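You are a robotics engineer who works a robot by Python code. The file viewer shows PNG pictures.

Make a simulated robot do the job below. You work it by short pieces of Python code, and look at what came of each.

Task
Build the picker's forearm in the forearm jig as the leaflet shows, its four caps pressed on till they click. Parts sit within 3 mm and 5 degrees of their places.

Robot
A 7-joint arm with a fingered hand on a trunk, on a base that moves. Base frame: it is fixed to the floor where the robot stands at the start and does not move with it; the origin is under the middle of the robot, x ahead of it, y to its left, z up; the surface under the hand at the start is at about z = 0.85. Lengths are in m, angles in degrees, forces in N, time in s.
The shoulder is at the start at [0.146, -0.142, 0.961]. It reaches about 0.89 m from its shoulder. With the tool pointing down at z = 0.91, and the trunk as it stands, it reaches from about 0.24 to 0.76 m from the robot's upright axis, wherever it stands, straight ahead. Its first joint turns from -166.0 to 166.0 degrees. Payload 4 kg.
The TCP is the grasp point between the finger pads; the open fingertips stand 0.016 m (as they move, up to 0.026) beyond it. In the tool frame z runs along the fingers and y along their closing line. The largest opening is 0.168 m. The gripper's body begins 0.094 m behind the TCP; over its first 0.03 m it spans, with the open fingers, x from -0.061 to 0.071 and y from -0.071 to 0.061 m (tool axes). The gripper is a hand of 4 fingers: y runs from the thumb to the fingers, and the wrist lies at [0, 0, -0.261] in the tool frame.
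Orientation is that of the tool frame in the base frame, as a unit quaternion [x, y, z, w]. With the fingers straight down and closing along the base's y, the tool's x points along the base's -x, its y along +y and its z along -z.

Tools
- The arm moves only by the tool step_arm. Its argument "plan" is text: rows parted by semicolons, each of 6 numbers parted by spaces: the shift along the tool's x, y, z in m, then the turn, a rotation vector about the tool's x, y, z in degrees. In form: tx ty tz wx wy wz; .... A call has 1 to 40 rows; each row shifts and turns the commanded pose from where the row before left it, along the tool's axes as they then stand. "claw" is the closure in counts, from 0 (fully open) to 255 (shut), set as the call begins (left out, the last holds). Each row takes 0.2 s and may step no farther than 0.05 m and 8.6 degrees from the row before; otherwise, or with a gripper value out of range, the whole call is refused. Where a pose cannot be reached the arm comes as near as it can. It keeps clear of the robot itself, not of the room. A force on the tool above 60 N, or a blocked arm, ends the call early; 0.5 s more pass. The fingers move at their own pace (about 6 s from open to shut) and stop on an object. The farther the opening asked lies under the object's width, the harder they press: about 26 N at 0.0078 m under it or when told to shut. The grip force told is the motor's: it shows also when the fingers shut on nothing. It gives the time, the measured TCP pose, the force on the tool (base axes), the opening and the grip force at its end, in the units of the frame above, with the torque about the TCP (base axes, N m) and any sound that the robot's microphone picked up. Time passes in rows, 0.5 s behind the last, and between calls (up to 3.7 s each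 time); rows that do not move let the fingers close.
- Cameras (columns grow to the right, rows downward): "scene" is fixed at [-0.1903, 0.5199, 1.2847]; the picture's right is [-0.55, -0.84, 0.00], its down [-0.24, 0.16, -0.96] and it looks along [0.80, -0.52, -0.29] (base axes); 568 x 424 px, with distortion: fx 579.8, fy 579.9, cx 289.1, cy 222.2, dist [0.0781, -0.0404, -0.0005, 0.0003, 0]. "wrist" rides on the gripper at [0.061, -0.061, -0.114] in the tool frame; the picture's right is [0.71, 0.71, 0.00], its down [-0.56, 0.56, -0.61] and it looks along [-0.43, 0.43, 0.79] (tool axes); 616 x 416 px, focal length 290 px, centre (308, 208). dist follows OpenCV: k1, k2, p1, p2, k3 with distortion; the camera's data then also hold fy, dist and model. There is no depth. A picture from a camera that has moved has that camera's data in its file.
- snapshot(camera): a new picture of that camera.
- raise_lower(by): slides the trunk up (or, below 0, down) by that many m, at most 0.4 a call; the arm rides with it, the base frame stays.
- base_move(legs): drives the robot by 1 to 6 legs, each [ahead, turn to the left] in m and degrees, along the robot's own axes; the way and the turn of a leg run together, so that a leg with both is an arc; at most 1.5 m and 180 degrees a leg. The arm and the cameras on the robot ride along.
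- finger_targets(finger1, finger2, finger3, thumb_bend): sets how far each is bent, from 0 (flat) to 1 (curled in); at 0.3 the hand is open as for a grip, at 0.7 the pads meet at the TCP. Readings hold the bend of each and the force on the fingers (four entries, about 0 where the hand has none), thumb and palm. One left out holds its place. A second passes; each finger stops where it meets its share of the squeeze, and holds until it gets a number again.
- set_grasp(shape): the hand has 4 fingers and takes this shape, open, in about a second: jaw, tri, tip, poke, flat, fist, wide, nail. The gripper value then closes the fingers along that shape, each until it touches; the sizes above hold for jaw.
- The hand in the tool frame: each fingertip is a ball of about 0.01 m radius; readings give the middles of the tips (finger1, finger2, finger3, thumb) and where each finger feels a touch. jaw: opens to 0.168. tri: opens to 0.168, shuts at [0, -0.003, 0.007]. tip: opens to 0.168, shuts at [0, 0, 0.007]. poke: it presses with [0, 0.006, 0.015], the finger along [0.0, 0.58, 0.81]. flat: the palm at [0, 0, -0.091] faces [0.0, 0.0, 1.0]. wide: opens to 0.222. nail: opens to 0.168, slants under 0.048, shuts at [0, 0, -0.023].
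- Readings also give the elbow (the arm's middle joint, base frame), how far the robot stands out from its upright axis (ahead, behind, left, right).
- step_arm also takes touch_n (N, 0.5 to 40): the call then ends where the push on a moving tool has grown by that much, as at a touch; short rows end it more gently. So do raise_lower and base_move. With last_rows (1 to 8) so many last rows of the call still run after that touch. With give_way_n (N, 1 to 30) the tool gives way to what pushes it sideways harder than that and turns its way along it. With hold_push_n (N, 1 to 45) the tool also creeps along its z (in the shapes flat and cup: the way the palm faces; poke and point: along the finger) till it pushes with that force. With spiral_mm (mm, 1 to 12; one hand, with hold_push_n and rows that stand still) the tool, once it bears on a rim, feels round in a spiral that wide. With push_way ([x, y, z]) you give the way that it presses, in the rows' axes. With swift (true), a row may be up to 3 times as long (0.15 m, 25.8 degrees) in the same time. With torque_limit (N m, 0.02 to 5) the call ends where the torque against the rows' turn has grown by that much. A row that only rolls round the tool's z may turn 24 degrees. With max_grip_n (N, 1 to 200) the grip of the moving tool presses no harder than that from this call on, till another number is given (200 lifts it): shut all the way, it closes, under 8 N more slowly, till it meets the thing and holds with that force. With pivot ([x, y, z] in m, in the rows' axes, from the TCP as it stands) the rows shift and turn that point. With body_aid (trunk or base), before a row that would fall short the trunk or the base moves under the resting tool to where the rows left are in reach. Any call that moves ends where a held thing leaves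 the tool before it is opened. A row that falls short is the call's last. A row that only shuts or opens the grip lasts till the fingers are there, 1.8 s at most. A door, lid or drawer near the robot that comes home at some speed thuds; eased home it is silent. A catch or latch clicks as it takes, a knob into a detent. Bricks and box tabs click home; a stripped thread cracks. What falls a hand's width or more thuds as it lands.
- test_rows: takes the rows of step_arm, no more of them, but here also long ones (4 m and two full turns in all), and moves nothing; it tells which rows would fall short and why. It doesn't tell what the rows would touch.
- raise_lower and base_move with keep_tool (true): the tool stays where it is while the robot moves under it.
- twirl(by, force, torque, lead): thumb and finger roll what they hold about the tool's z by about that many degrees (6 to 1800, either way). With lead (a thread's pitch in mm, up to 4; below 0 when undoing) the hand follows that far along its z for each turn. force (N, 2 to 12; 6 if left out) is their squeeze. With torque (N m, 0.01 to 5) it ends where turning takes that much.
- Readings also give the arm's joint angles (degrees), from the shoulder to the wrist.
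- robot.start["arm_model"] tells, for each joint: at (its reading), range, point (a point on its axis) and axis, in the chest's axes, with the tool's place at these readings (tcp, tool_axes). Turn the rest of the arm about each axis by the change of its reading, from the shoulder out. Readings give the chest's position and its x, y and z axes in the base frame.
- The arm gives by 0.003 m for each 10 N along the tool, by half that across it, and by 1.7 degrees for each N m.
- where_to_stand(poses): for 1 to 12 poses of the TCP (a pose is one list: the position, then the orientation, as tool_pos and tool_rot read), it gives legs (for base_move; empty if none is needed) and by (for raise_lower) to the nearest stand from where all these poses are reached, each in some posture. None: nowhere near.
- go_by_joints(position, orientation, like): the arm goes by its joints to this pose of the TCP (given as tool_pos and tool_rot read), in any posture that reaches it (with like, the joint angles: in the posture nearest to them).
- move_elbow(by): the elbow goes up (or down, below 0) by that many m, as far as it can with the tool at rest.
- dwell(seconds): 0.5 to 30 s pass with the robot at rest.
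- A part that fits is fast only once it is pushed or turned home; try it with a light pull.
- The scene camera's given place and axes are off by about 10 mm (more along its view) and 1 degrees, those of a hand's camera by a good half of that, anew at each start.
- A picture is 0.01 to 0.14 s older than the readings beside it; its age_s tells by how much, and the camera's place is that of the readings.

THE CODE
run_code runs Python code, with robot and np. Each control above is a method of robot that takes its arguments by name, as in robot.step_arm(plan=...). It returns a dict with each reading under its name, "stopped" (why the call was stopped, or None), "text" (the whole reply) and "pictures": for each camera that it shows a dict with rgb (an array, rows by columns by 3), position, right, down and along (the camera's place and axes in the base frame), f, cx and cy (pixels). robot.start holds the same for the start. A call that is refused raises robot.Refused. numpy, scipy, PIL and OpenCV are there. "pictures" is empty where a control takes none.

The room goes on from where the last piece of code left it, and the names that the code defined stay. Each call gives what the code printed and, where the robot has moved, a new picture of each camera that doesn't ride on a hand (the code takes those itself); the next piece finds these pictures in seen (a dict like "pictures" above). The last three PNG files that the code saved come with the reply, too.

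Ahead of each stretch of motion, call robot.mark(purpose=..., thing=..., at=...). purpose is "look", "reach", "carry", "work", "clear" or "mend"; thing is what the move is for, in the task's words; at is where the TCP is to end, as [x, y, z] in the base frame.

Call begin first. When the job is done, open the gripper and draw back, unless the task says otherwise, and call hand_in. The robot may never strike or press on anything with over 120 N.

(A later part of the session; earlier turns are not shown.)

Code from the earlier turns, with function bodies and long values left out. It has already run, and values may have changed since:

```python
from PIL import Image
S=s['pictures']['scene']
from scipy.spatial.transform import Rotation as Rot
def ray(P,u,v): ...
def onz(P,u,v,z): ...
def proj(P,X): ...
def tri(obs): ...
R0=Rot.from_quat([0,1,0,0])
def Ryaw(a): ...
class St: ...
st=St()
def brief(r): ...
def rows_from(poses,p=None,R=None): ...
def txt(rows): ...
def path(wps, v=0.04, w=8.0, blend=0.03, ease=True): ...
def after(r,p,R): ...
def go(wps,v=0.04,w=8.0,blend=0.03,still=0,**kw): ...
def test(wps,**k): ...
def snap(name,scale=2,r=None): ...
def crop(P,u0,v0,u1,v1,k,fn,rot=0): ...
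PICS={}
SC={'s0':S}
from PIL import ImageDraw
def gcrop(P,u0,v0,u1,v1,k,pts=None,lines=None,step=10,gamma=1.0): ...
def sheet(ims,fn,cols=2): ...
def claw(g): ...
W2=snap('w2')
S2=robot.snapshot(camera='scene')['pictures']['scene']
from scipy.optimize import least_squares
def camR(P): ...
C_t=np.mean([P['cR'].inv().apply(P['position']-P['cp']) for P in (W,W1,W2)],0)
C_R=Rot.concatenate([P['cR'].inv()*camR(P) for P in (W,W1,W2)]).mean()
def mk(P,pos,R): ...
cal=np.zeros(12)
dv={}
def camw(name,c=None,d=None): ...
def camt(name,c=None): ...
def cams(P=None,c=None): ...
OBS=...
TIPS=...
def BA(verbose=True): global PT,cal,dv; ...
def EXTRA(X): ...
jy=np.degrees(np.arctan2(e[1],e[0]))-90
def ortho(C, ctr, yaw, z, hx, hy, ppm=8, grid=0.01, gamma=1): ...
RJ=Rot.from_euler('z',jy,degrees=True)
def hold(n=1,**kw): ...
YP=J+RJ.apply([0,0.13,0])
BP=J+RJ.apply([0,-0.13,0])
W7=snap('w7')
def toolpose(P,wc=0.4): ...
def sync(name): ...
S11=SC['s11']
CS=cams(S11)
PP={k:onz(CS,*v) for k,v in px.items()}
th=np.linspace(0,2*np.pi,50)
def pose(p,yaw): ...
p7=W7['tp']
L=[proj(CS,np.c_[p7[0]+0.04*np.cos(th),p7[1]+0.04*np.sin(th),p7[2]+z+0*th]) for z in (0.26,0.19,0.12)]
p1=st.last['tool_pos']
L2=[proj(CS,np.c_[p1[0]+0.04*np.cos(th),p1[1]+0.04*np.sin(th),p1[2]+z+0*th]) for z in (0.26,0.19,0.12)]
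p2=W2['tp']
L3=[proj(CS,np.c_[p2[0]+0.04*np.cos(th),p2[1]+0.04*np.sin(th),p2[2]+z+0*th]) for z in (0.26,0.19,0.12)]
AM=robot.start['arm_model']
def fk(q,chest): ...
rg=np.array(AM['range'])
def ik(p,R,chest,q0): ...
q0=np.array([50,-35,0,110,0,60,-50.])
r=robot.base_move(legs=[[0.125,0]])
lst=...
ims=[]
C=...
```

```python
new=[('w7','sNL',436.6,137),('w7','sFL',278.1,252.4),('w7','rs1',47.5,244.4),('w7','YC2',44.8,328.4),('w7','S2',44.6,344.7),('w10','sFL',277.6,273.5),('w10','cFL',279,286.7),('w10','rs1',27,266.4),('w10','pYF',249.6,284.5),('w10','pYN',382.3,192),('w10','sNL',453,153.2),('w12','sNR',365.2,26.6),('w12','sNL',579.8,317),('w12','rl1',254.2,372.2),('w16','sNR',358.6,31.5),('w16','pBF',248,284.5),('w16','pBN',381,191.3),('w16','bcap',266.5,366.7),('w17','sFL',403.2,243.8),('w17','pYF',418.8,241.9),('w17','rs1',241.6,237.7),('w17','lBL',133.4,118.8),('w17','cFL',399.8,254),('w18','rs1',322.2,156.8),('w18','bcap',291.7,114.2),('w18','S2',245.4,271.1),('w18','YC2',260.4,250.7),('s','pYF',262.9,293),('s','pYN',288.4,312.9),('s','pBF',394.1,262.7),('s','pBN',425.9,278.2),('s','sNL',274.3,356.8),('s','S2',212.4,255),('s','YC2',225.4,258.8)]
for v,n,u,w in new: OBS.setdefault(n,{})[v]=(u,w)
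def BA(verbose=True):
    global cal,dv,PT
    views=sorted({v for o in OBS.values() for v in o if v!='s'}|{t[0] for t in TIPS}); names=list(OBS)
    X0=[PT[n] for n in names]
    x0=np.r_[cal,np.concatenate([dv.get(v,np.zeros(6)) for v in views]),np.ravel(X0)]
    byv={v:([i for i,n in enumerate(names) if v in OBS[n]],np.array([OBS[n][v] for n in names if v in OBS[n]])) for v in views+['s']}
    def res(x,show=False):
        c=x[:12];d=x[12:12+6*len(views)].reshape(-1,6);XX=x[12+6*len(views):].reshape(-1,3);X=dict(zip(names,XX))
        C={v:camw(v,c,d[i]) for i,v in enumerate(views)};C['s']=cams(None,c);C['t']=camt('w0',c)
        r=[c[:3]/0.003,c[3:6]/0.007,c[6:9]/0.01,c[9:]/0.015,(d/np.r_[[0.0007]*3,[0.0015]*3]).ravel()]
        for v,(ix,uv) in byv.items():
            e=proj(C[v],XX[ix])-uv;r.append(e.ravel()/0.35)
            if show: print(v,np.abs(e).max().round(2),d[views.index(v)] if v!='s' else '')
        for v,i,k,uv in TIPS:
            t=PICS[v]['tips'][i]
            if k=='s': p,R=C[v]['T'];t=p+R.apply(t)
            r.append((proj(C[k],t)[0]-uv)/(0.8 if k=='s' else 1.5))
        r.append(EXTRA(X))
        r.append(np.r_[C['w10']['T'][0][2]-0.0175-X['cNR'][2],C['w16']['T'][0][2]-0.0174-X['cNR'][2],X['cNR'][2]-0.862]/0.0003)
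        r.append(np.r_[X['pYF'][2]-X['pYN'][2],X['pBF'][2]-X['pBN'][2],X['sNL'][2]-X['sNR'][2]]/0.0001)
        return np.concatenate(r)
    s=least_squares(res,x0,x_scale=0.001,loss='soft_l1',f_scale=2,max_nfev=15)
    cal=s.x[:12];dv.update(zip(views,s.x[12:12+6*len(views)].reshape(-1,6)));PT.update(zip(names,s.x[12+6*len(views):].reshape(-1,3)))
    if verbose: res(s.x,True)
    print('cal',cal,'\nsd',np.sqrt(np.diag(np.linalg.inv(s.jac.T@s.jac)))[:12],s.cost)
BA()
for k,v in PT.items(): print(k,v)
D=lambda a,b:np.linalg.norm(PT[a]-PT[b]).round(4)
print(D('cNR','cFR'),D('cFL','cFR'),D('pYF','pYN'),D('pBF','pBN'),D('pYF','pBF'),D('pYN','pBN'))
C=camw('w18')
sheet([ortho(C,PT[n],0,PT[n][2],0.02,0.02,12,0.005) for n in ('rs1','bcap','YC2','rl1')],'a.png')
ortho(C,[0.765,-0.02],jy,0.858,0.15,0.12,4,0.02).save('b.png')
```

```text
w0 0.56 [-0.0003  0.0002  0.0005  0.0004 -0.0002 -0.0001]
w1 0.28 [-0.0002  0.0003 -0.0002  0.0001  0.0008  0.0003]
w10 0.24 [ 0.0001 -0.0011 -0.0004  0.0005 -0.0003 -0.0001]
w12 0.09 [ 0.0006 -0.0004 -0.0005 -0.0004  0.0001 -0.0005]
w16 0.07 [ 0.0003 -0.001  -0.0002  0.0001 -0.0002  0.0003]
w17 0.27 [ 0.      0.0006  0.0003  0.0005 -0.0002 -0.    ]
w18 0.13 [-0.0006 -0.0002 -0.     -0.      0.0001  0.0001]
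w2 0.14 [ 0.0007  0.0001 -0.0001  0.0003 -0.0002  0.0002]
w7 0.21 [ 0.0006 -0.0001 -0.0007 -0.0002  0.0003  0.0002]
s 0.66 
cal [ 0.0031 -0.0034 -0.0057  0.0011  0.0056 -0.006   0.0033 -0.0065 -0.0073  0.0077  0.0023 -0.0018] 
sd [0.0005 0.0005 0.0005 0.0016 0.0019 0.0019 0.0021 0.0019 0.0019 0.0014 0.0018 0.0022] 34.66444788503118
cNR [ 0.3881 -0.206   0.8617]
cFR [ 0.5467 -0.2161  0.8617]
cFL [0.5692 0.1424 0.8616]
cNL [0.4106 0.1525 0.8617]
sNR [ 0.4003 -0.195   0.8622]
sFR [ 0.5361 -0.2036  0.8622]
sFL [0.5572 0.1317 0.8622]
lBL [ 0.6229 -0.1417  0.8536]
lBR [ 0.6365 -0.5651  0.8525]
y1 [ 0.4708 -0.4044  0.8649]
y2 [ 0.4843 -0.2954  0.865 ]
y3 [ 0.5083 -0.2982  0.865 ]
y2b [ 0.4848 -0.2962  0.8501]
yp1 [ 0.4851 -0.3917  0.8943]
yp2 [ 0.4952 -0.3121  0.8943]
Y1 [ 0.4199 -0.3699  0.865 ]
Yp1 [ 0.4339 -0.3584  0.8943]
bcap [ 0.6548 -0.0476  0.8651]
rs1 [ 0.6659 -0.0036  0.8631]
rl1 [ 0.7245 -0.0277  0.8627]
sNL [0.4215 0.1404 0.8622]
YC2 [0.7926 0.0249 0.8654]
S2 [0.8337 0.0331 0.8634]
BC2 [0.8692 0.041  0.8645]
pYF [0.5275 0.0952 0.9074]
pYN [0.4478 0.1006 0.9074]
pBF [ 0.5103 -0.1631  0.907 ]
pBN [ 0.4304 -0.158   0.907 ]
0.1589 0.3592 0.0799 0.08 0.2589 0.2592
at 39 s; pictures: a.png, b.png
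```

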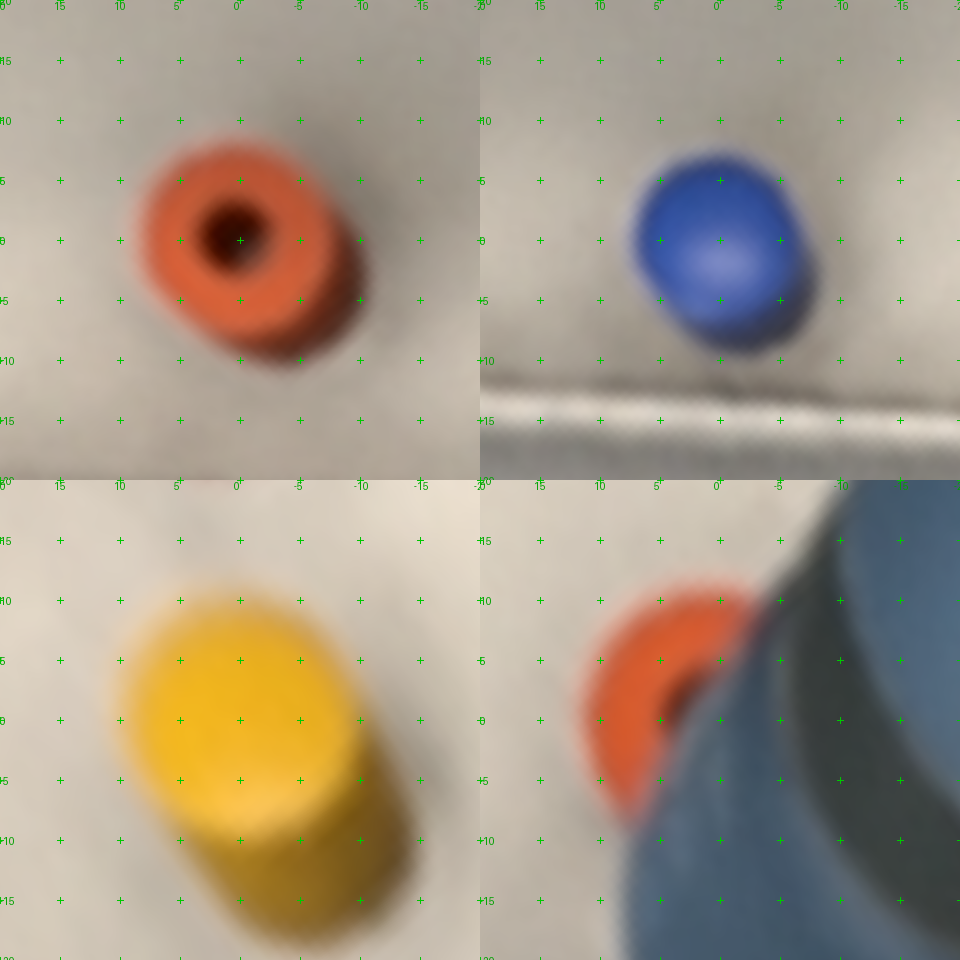

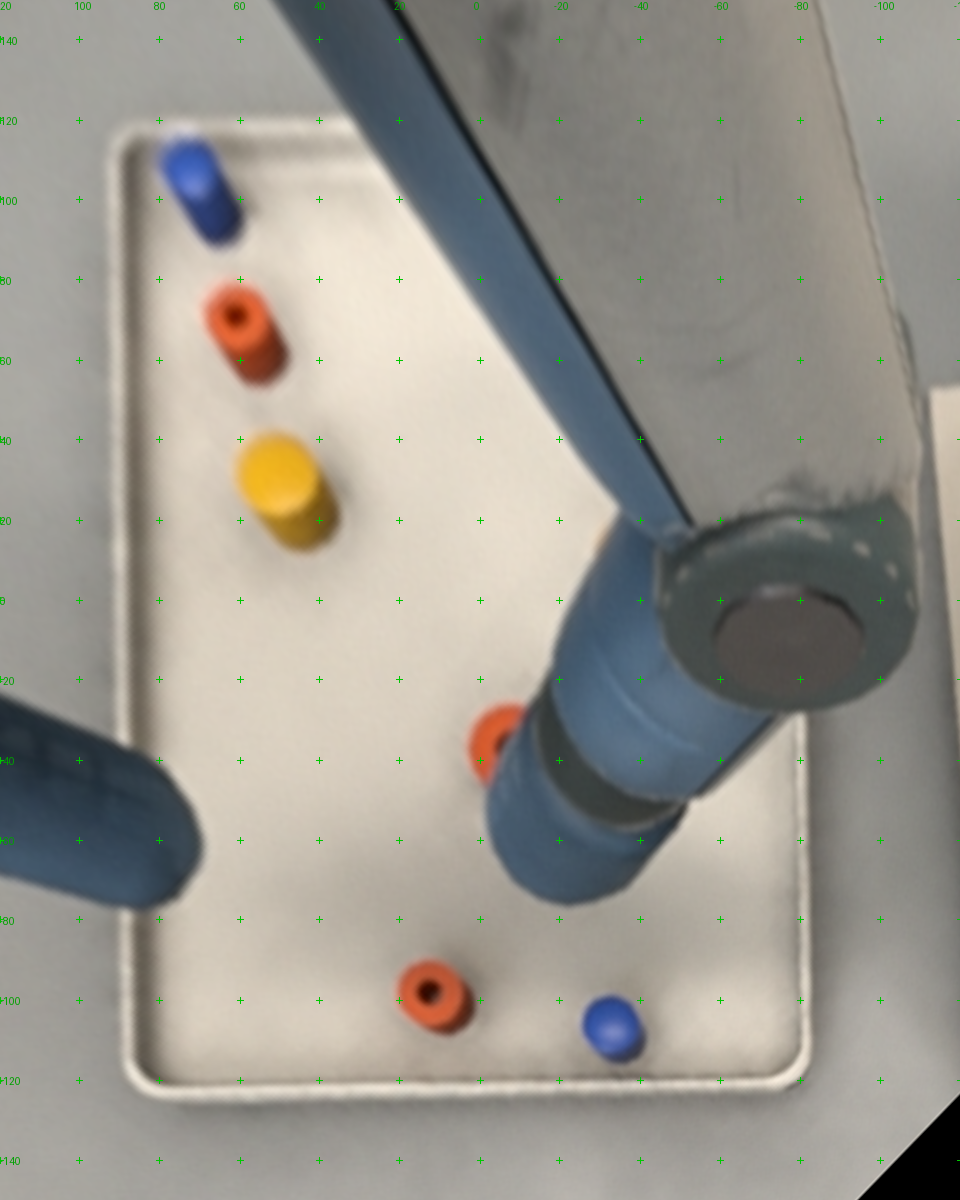

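```python
from scipy.ndimage import map_coordinates, gaussian_filter1d
def samp(C,X):
    uv=proj(C,X.reshape(-1,3));a=C['rgb'].astype(float)
    return np.stack([map_coordinates(a[...,k],[uv[:,1],uv[:,0]],order=1,mode='nearest') for k in range(3)],1).reshape(X.shape)
def circfit(C,c,z,r,search=0.003,ang=None,free=False):
    th=np.radians(np.arange(0,360,6) if ang is None else ang);U=np.c_[np.cos(th),np.sin(th),0*th];c=np.r_[c[:2],z]
    gs=np.arange(-search,search+1e-9,0.0003);G=np.array([[a,b,0] for a in gs for b in gs])
    sc=np.sqrt(np.linalg.norm(samp(C,c+G[:,None]+U*(r-0.0005))-samp(C,c+G[:,None]+U*(r+0.0005)),axis=2)).sum(1);c=c+G[sc.argmax()]
    rr=r
    for it in range(2):
        rs=rr+np.linspace(-0.0012,0.0012,49);pr=samp(C,c+U[:,None]*rs[None,:,None])
        gm=np.linalg.norm(gaussian_filter1d(pr,5,axis=1,order=1,mode='nearest'),axis=2);k=gm.argmax(1);w=np.sqrt(gm.max(1)/gm.max())*((k>4)&(k<44))
        E=(c+U*rs[k][:,None])[:,:2]
        s=least_squares(lambda x:np.r_[w*(np.linalg.norm(E-x[:2],axis=1)-x[2])/1e-4,(x[2]-r)/(1e-3 if free else 2e-5)],np.r_[c[:2],rr],loss='cauchy',x_scale=1e-4)
        c=np.r_[s.x[:2],z];rr=s.x[2]
    return c,rr,int(((np.abs(s.fun[:-1])<1.5)&(w>0)).sum())
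def yaw_of(R): return (R*R0.inv()).as_euler('xyz',degrees=True)[2]
def oshow(C,c,circs,h=0.02,ppm=14,gamma=1):
    y=yaw_of(C['T'][1]) if 'T' in C else 0; im=ortho(C,c,y,c[2],h,h,ppm,0.005,gamma);d=ImageDraw.Draw(im);Ri=Rot.from_euler('z',-y,degrees=True)
    for cc,r in circs:
        for t in np.radians(np.arange(0,360,10)):
            X=cc+r*np.array([np.cos(t),np.sin(t),0]);o=C['position'];X=o+(X-o)*(c[2]-o[2])/(X[2]-o[2]);l=Ri.apply(X-c)
            x,yy=(h-l[1])*1000*ppm,(h-l[0])*1000*ppm;d.ellipse([x-1,yy-1,x+1,yy+1],fill=(0,255,255))
    return im
NS=[100]
def look(show=True,k=0.0):
    NS[0]+=1;n='v%d'%NS[0];snap(n,0);C=camw(n);C['name']=n
    if show: Image.fromarray(C['rgb']).resize((1232,832),Image.LANCZOS).save('w.png')
    p,R=C['T']
    if k: st.p=st.p+k*(p-st.p);st.R=st.R*Rot.from_rotvec(k*(st.R.inv()*R).as_rotvec())
    print(n,'T',p,(R*R0.inv()).as_euler('xyz',degrees=True).round(2),'q',st.last['joint angles'],'chest z',st.last['chest position'][2]);return C
def intool(C,X): return C['T'][1].inv().apply(X-C['T'][0])
L1=np.array([0.7248,-0.0272,0.863])
robot.mark(purpose='reach',thing='wide red spacer',at=[L1[0],L1[1],0.893])
r=go([([L1[0],L1[1],0.925],Ryaw(-3)),([L1[0],L1[1],0.893],Ryaw(-3))],v=0.03,claw=claw(0.034),still=1)
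C=look(k=0.7);c,rr,n=circfit(C,L1,0.863,0.011,free=True);print(c,rr,n,intool(C,c))
oshow(C,c,[(c,rr),(c-[0,0,0.01],rr),(c,0.0043)]).save('a.png')
```

```text
t 40.6 pos [ 0.7253 -0.0264  0.8944] cmd [ 0.7248 -0.0272  0.893 ] eul [ 0.11  0.12 -2.86] F [0.5, -0.8, 0.3] M [-0.02, 0.03, 0.03] gap 0.0341 grip 0.1 ff [0.0, 0.1, 0.0, 0.0, 0.0, 0.0] stop None
   > joints allow a turn about the tool's z of: [270.0, -90.0]
v101 T [ 0.7256 -0.0269  0.8938] [ 0.21  0.05 -2.88] q [24.9, -30.8, 21.3, 99.8, -0.2, 59.0, -80.8] chest z 1.0395
[ 0.7245 -0.0264  0.863 ] 0.011020930829638492 53 [0.0011 0.0004 0.0308]
at 41 s; pictures: scene, w.png, a.png
```

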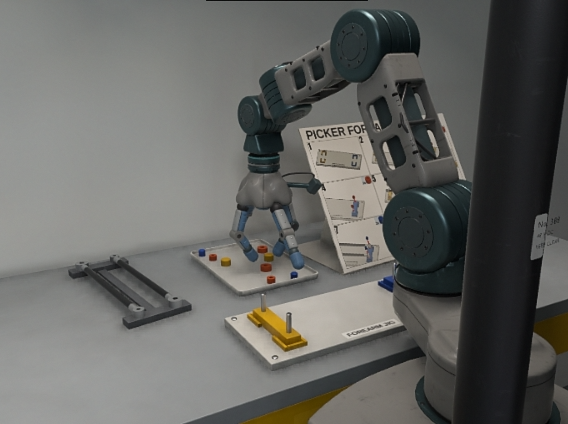

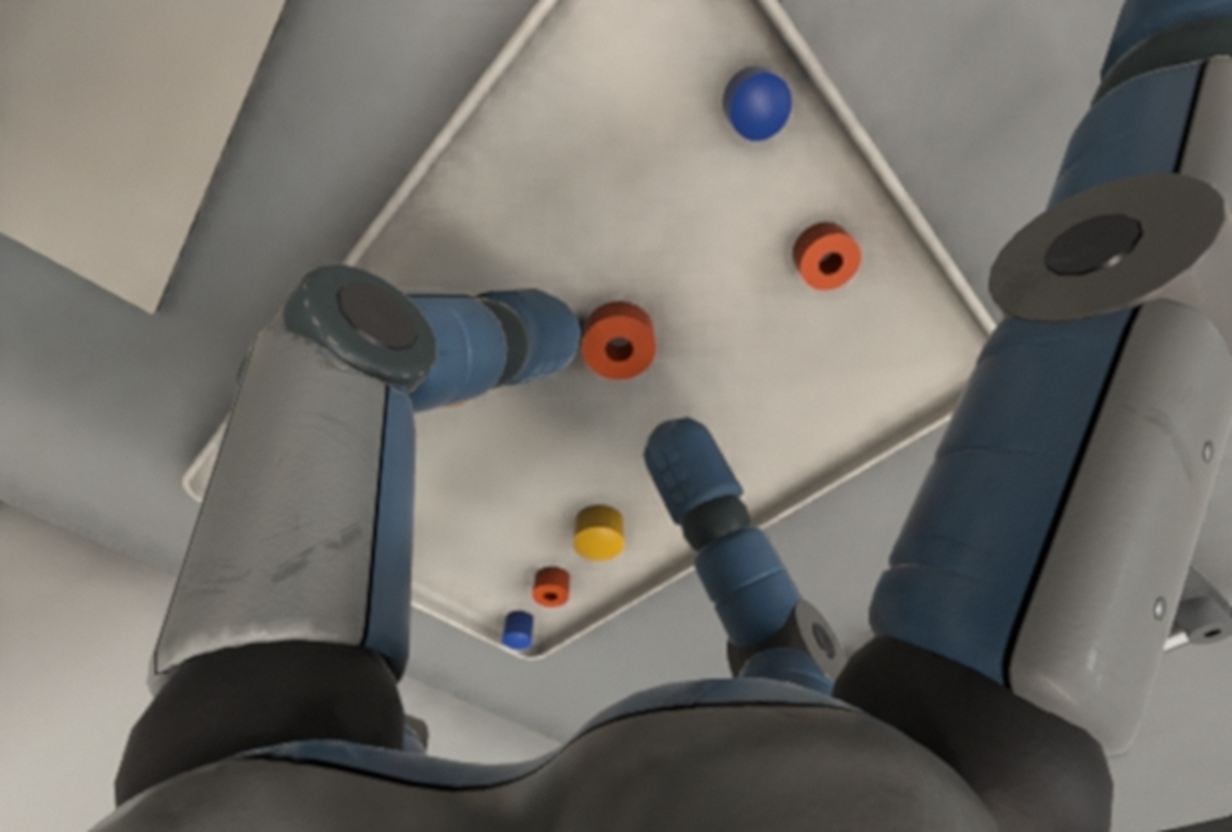

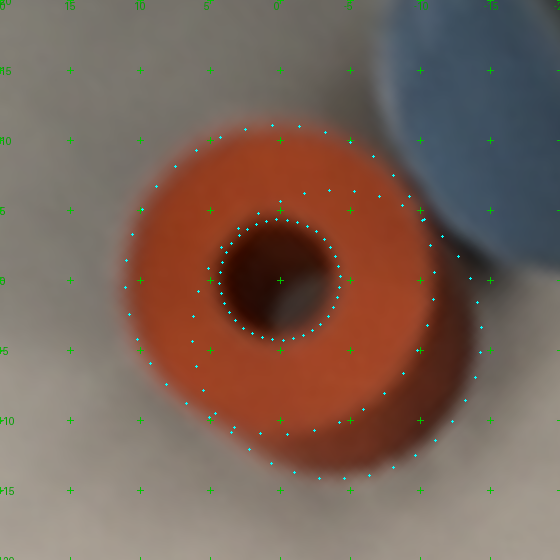

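```python
d=c-C['T'][0];g=st.p+[d[0],d[1],d[2]+0.0072]
robot.mark(purpose='reach',thing='wide red spacer',at=g.tolist())
r=go([(g,st.R)],v=0.008,touch_n=3,claw=claw(0.030))
C=look(0);c,rr,n=circfit(C,c,0.863,0.011,free=True);print(c,rr,n,intool(C,c),r['fingertips'])
a=oshow(C,c,[(c,rr),(c-[0,0,0.01],rr),(c,0.0043)])
if np.abs(intool(C,c)[:2]).max()<0.0015 and abs(C['T'][0][2]-0.8705)<0.002:
    r=hold(1,claw=claw(0.014),max_grip_n=8);print(r['fingertips'])
C=look();c,rr,n=circfit(C,c,0.863,0.011,free=True);print(c,rr,n,intool(C,c))
sheet([a,oshow(C,c,[(c,rr),(c-[0,0,0.01],rr),(c,0.0043)])],'a.png')
```

```text
t 42.5 pos [ 0.7218 -0.0263  0.8708] cmd [ 0.7218 -0.0263  0.8708] eul [ 0.11  0.   -3.09] F [-0.1, -0.5, 0.9] M [-0.01, 0.03, 0.01] gap 0.0309 grip 0.0 ff [0.0, 0.3, 0.1, 0.0, 0.3, 0.0] stop stopped in row 4: the force on the tool changed by as much as was asked; the commanded pose now lies on the row's line, as far along as the tool got
   > touch: [-, -, -, [-0.0006, -0.0249, 0.0176]]
   > joints allow a turn about the tool's z of: [270.0, -90.0]
   > stopped in row 4: the force on the tool changed by as much as was asked; the commanded pose now lies on the row's line, as far along as the tool got
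v102 T [ 0.7223 -0.0268  0.871 ] [ 0.15 -0.03 -2.94] q [25.2, -31.2, 23.0, 102.2, -0.2, 54.8, -80.6] chest z 1.0395
[ 0.7234 -0.0267  0.863 ] 0.011175170049312746 50 [-0.0011  0.0001  0.008 ] [[0.1242, 0.0003, -0.0127], [0.0001, 0.0235, 0.0063], [-0.1241, 0.0003, -0.011], [0.0001, -0.0242, 0.0062]]
t 43.8 pos [ 0.7236 -0.0272  0.8715] cmd [ 0.7218 -0.0263  0.8708] eul [ 0.11  0.   -2.98] F [0.2, -0.5, 0.0] M [0.01, -0.01, 0.0] gap 0.0212 grip 7.6 ff [0.0, 5.9, 0.0, 0.0, 5.8, 0.1] stop None
   > mean force: [0.19, -0.08, 0.49]
   > touch: [-, [-0.0015, 0.0103, 0.0067], -, [0.0009, -0.0101, 0.0073]]
   > joints allow a turn about the tool's z of: [270.0, -90.0]
[[0.1136, -0.0001, -0.004], [-0.0006, 0.0174, 0.0062], [-0.112, 0.0002, -0.0039], [-0.0001, -0.0167, 0.0051]]
v103 T [ 0.7235 -0.0267  0.8715] [ 0.11 -0.11 -2.94] q [25.2, -31.2, 23.1, 102.0, -0.2, 54.9, -80.7] chest z 1.0395
[ 0.7245 -0.0258  0.863 ] 0.011263971505817268 36 [-0.0009  0.0009  0.0085]
at 44 s; pictures: scene, w.png, a.png
```

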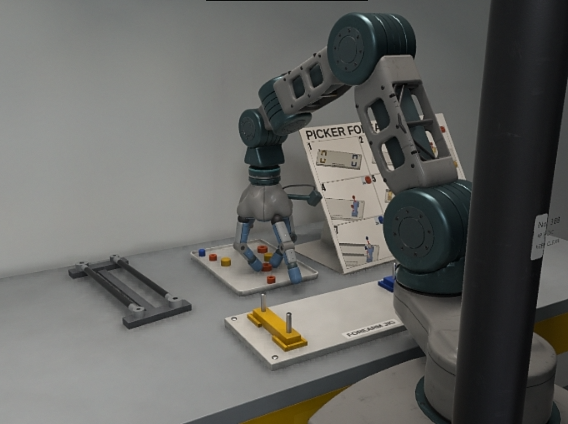

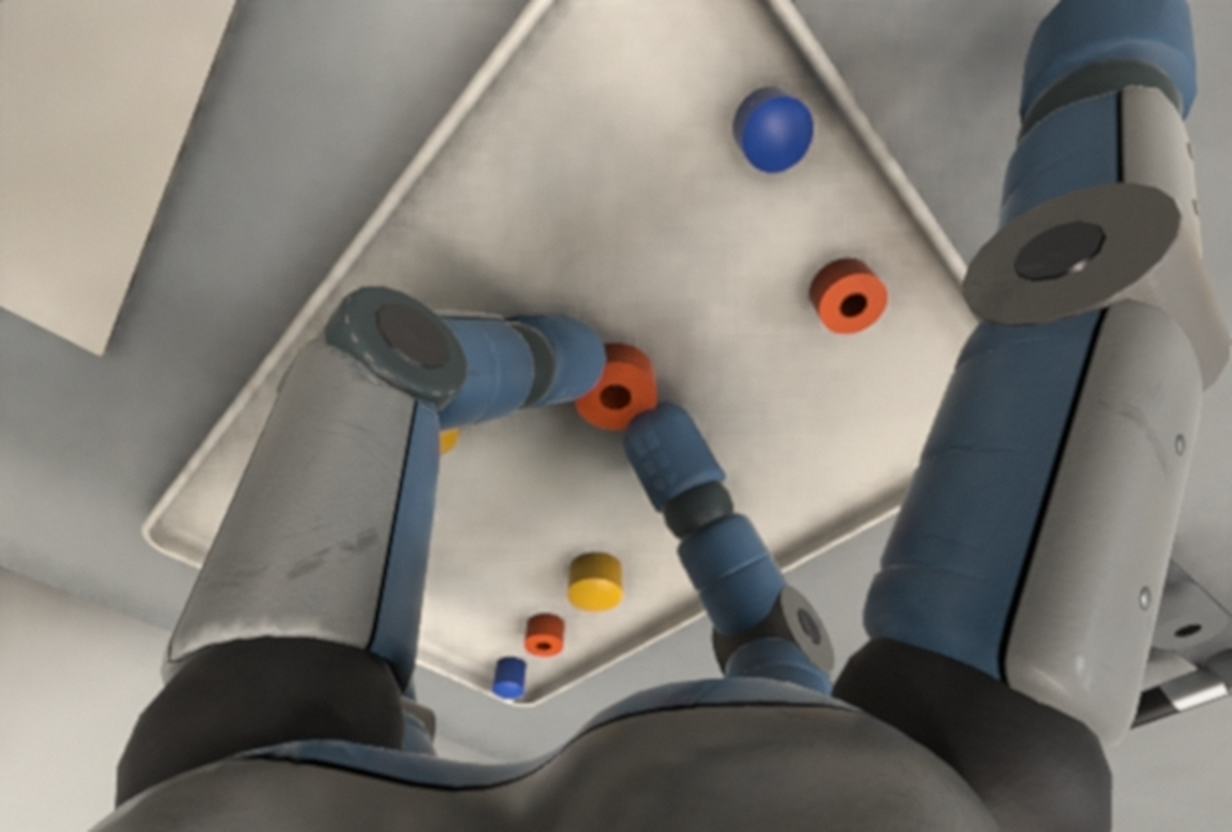

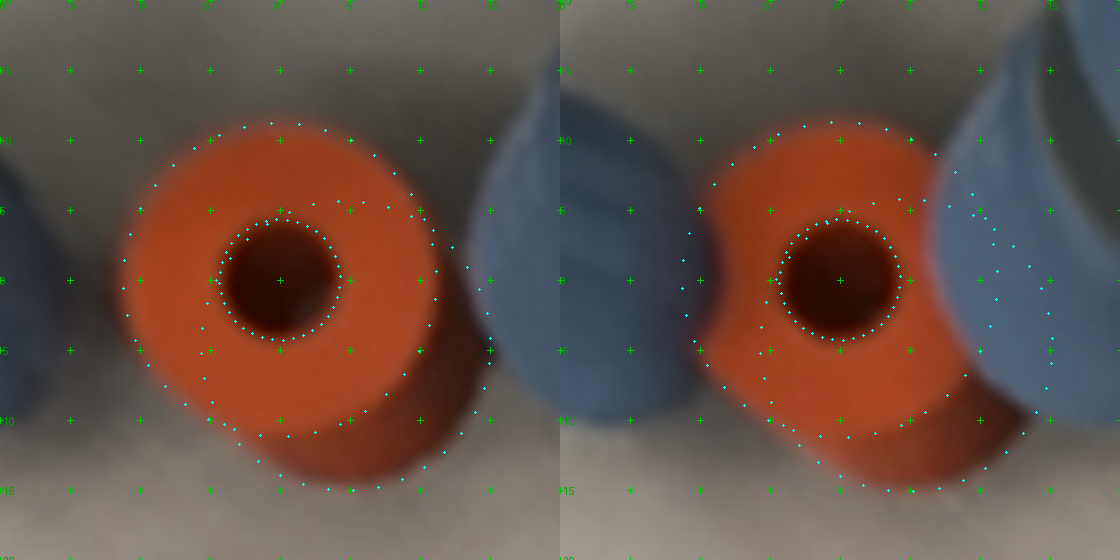

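```python
st.p=np.array([0.7232,-0.0267,0.8708])
def toolcam(C):
    # same picture, in a frame fixed to the tool: x ahead (-tool x), y = tool y, z up
    Q=mk(C,R0.apply(C_t+cal[:3]),R0*Rot.from_rotvec(cal[3:6])*C_R);Q['T']=(np.zeros(3),R0);return Q
def held(C,r,ztop,hole=None,H=0.01):
    Q=toolcam(C);c,rr,n=circfit(Q,np.zeros(3),-ztop,r,free=True);cs=[(c,rr),(c-[0,0,H],rr)];s='held outer %s r %.4f n %d'%(c,rr,n)
    if hole:
        c2,r2,n2=circfit(Q,c,-ztop,hole,search=0.0012,free=True);cs.append((c2,r2));s+=' hole %s r %.4f n %d'%(c2,r2,n2);c=(c+c2)/2
    print(s);return R0.inv().apply(c),oshow(Q,c,cs)
h0,_=held(C,0.011,0.0074,0.0043)
pin=PT['pYF'];yw=-25
tp=pin-Ryaw(yw).apply(h0*[1,1,0]);tp[2]=0.948
wps=[([st.p[0],st.p[1],0.92],st.R),([tp[0]+0.02,tp[1]-0.012,0.958],Ryaw(yw)),(tp,Ryaw(yw))]
test(wps)
robot.mark(purpose='carry',thing='wide red spacer',at=tp.tolist())
r=go(wps,v=0.03,still=1)
C=look(k=0.7);h,im=held(C,0.011,0.0074,0.0043)
c,rr,n=circfit(C,pin,0.9074,0.003,free=True);print(c,rr,n,intool(C,c))
sheet([im,oshow(C,c,[(c,0.003),(c-[0,0,0.0015],0.004),(c-[0,0,0.03],0.004)])],'a.png')
```

```text
held outer [ 0.0004  0.0003 -0.0074] r 0.0111 n 32 hole [ 0.0004  0.0004 -0.0074] r 0.0041 n 60
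8 every row is in reach
fingertips at the last pose, as now bent (base frame): [[0.424, 0.144, 0.951], [0.534, 0.112, 0.941], [0.629, 0.048, 0.951], [0.519, 0.081, 0.942]]
t 46.5 pos [0.529  0.0957 0.9507] cmd [0.527 0.095 0.948] eul [  0.2    0.16 -25.07] F [-0.3, -0.1, -0.4] M [0.05, -0.04, -0.01] gap 0.0212 grip 7.9 ff [0.1, 5.7, 0.0, 0.0, 5.8, 0.1] stop None
   > touch: [-, [-0.0008, 0.01, 0.0071], -, [0.0012, -0.0102, 0.0069]]
   > joints allow a turn about the tool's z of: [230.0, -150.0]
v104 T [0.528  0.0956 0.9505] [  0.18   0.04 -25.08] q [10.1, -44.2, -20.1, 135.0, -0.2, 65.0, -30.4] chest z 1.0395
held outer [ 0.0002  0.0003 -0.0074] r 0.0108 n 42 hole [ 0.0002  0.0002 -0.0074] r 0.0043 n 47
[0.5278 0.0957 0.9074] 0.002879522505036298 39 [ 0.0002 -0.0002  0.0431]
at 46 s; pictures: scene, w.png, a.png
```

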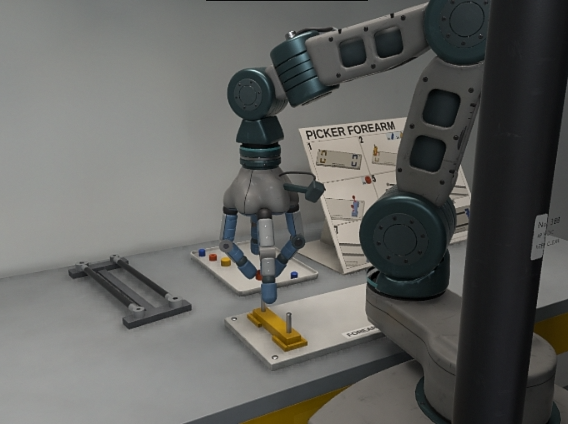

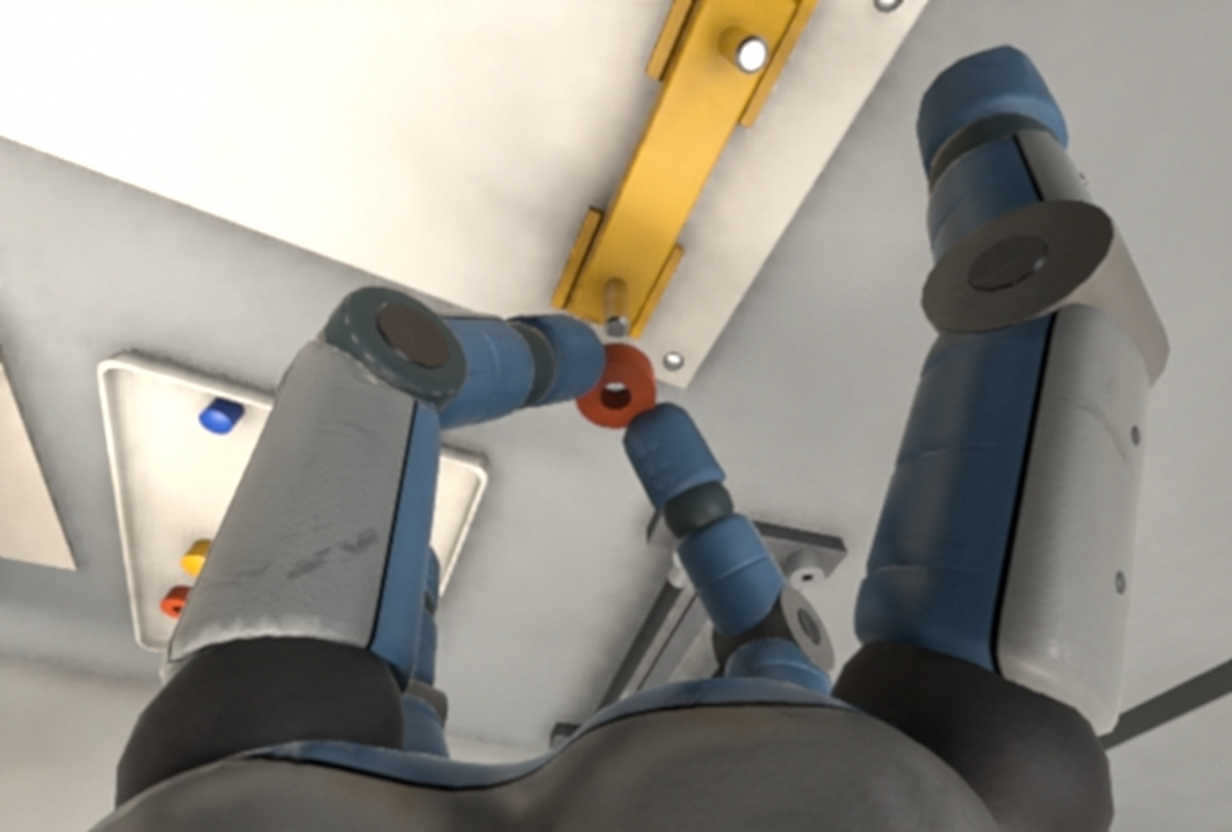

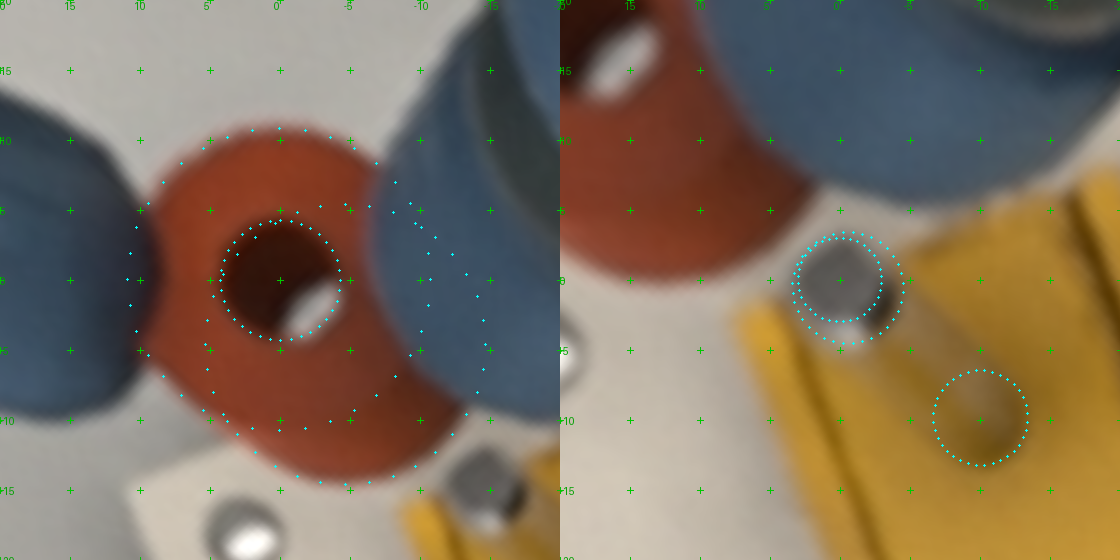

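```python
def marks(C,which,show=True):
    out={};ims=[]
    for n in which:
        r0={'s':0.0042,'pY':0.0029,'pB':0.0021}['s' if n[0]=='s' else n[:2]]
        cc,rr,k=circfit(C,PT[n],PT[n][2],r0,free=True);out[n]=cc;print(n,cc,round(rr,4),k);ims.append(oshow(C,cc,[(cc,rr)],h=0.01))
    if show: sheet(ims,'m.png',4)
    return out
Ch=C;m0=marks(C,['pYN','sFL'],0);pin0=c.copy()
def err(C,pin,h): 
    e=pin-(C['T'][0]+C['T'][1].apply(h));print('err',e);return e
e=err(C,pin0,h+[0,0,0.01])
r=go([(st.p+[e[0],e[1],e[2]+0.0025],st.R)],v=0.012)
C=look();m1=marks(C,['pYN','sFL']);print({k:m1[k]-m0[k] for k in m0})
pin1=pin0+m1['pYN']-m0['pYN'];e=err(C,pin1,h+[0,0,0.01])
oshow(C,pin1-[0,0,0.01],[(pin1,0.003),(pin1-[0,0,0.03],0.004)]).save('a.png')
```

```text
pYN [0.4473 0.101  0.9074] 0.003 60
sFL [0.5583 0.1326 0.8622] 0.0038 30
err [-0.0005 -0.0001 -0.0257]
t 47.3 pos [0.5265 0.0956 0.9234] cmd [0.5272 0.0953 0.9265] eul [  0.2    0.16 -25.07] F [-0.3, 1.4, 0.1] M [0.03, -0.02, 0.02] gap 0.0212 grip 8.0 ff [0.0, 5.9, 0.0, 0.0, 5.7, 0.0] stop None
   > touch: [-, [-0.001, 0.0092, 0.0071], -, [0.0004, -0.0102, 0.0068]]
   > joints allow a turn about the tool's z of: [240.0, -150.0]
v105 T [0.5258 0.0949 0.9228] [  0.15   0.09 -25.06] q [10.0, -44.2, -18.3, 139.1, -0.3, 59.2, -30.2] chest z 1.0395
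pYN [0.4474 0.1002 0.9074] 0.003 60
sFL [0.5579 0.1315 0.8622] 0.0045 32
{'pYN': array([ 0.0001, -0.0008,  0.    ]), 'sFL': array([-0.0004, -0.0012,  0.    ])}
err [ 0.0019 -0.0002  0.002 ]
at 47 s; pictures: scene, w.png, m.png, a.png
```

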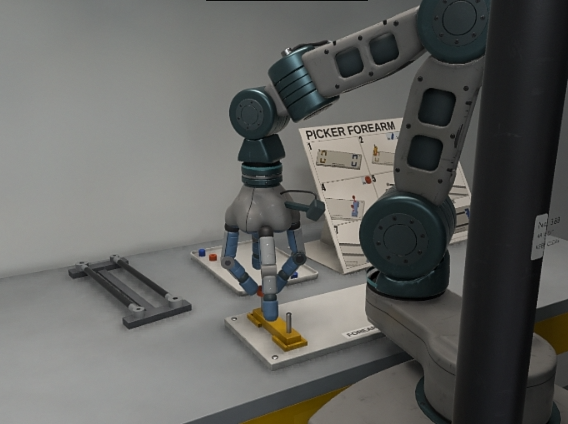

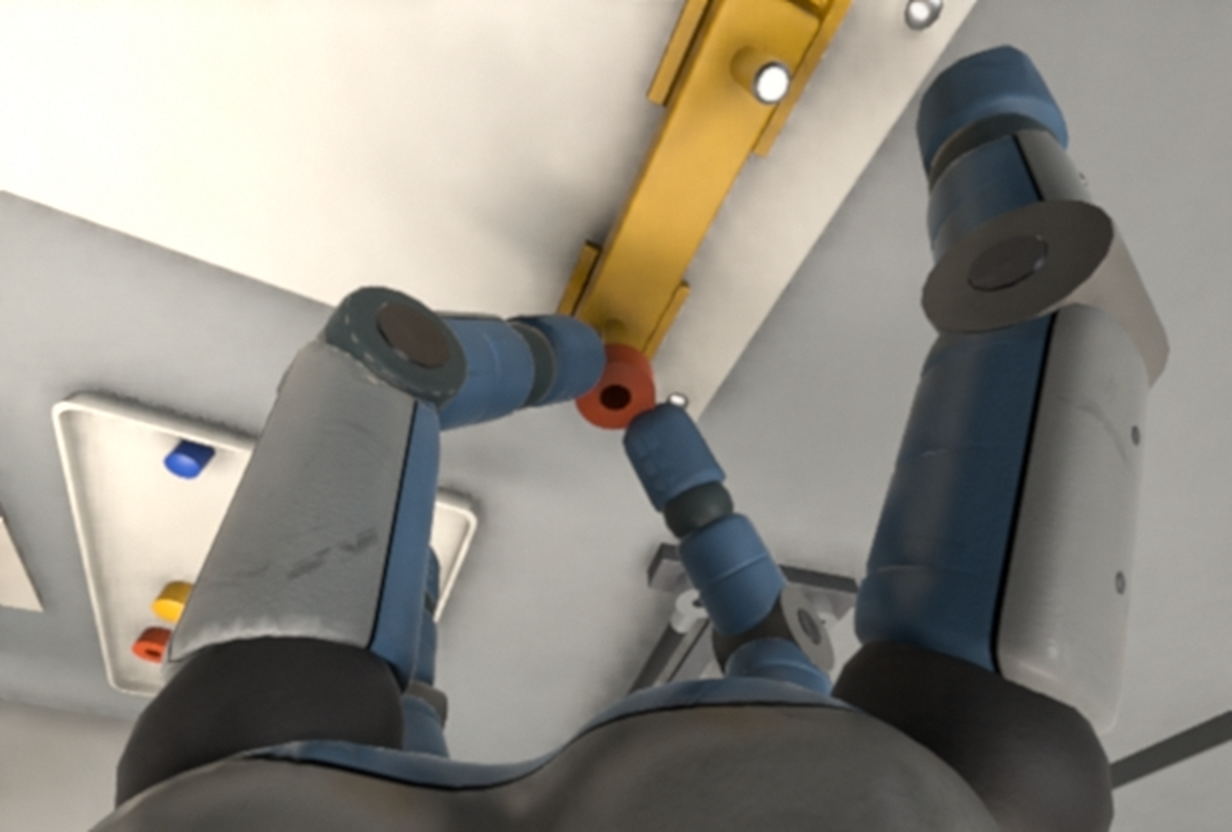

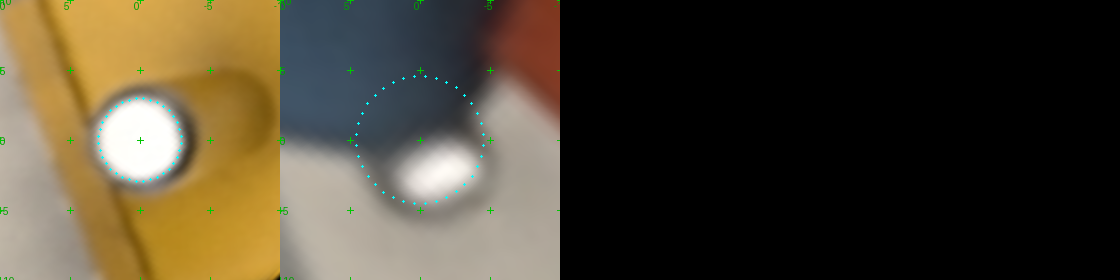

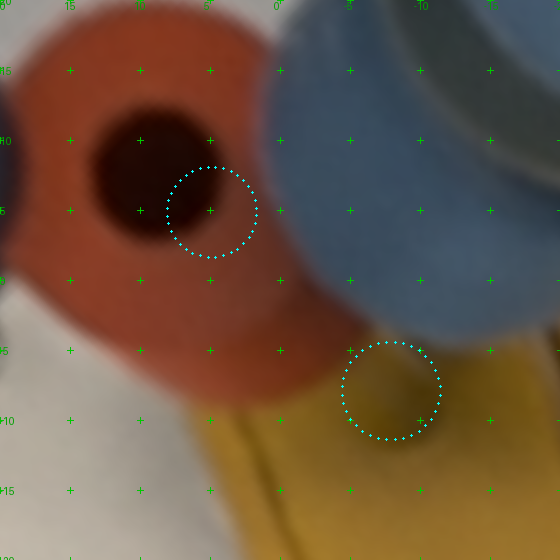

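```python
def dwell(s=0.5):
    r=robot.dwell(seconds=s);st.last=r;brief(r);return r
Cl=C
C=look(0);m1=marks(C,['pYN','sNL'],0)
r=dwell(0.5)
C=look();m1=marks(C,['pYN','sNL'])
h2,im=held(C,0.011,0.0074,0.0043)
pin1=pin0+m1['pYN']-m0['pYN'];e=err(C,pin1,h2+[0,0,0.01])
for q in ([10.1, -44.2, -20.1, 135.0, -0.2, 65.0, -30.4],[10.0, -44.2, -18.3, 139.1, -0.3, 59.2, -30.2],r['joint angles']): print(fk(q,np.array([0.1248,-0.0006,1.0395]))[0][-1])
print(r['chest position'],r['chest axes'])
sheet([im,oshow(C,pin1-[0,0,0.01],[(pin1,0.003),(pin1-[0,0,0.03],0.004)])],'a.png')
```

```text
v106 T [0.5258 0.0949 0.9228] [  0.15   0.09 -25.06] q [10.0, -44.2, -18.3, 139.1, -0.3, 59.2, -30.2] chest z 1.0395
pYN [0.4474 0.1002 0.9074] 0.003 60
sNL [0.4216 0.1409 0.8622] 0.004 29
t 47.8 pos [0.5265 0.0956 0.9235] cmd [0.5272 0.0953 0.9265] eul [  0.2    0.16 -25.07] F [0.6, -0.3, 0.0] M [-0.02, 0.01, 0.0] gap 0.0212 grip 7.9 ff [0.0, 6.1, 0.1, 0.0, 5.8, 0.0] stop None
   > mean force: [0.19, -0.08, 0.02]
   > touch: [-, [-0.0017, 0.01, 0.0072], -, [-0.0002, -0.0099, 0.0063]]
v107 T [0.5258 0.0949 0.9229] [  0.15   0.1  -25.06] q [10.0, -44.2, -18.4, 139.1, -0.3, 59.2, -30.2] chest z 1.0395
pYN [0.4474 0.1002 0.9074] 0.003 60
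sNL [0.4214 0.1402 0.8622] 0.0047 40
held outer [ 0.0004  0.0004 -0.0074] r 0.0109 n 37 hole [ 0.0004  0.0004 -0.0074] r 0.0041 n 59
err [ 0.0017 -0.0002  0.0019]
[0.5292 0.0936 0.9494]
[0.5265 0.093  0.9233]
[0.5267 0.0931 0.9236]
[0.1247, 0.0008, 1.0395] [[1.0, 0.0038, -0.0001], [-0.0038, 1.0, -0.0001], [0.0001, 0.0001, 1.0]]
at 48 s; pictures: scene, w.png, m.png, a.png
```

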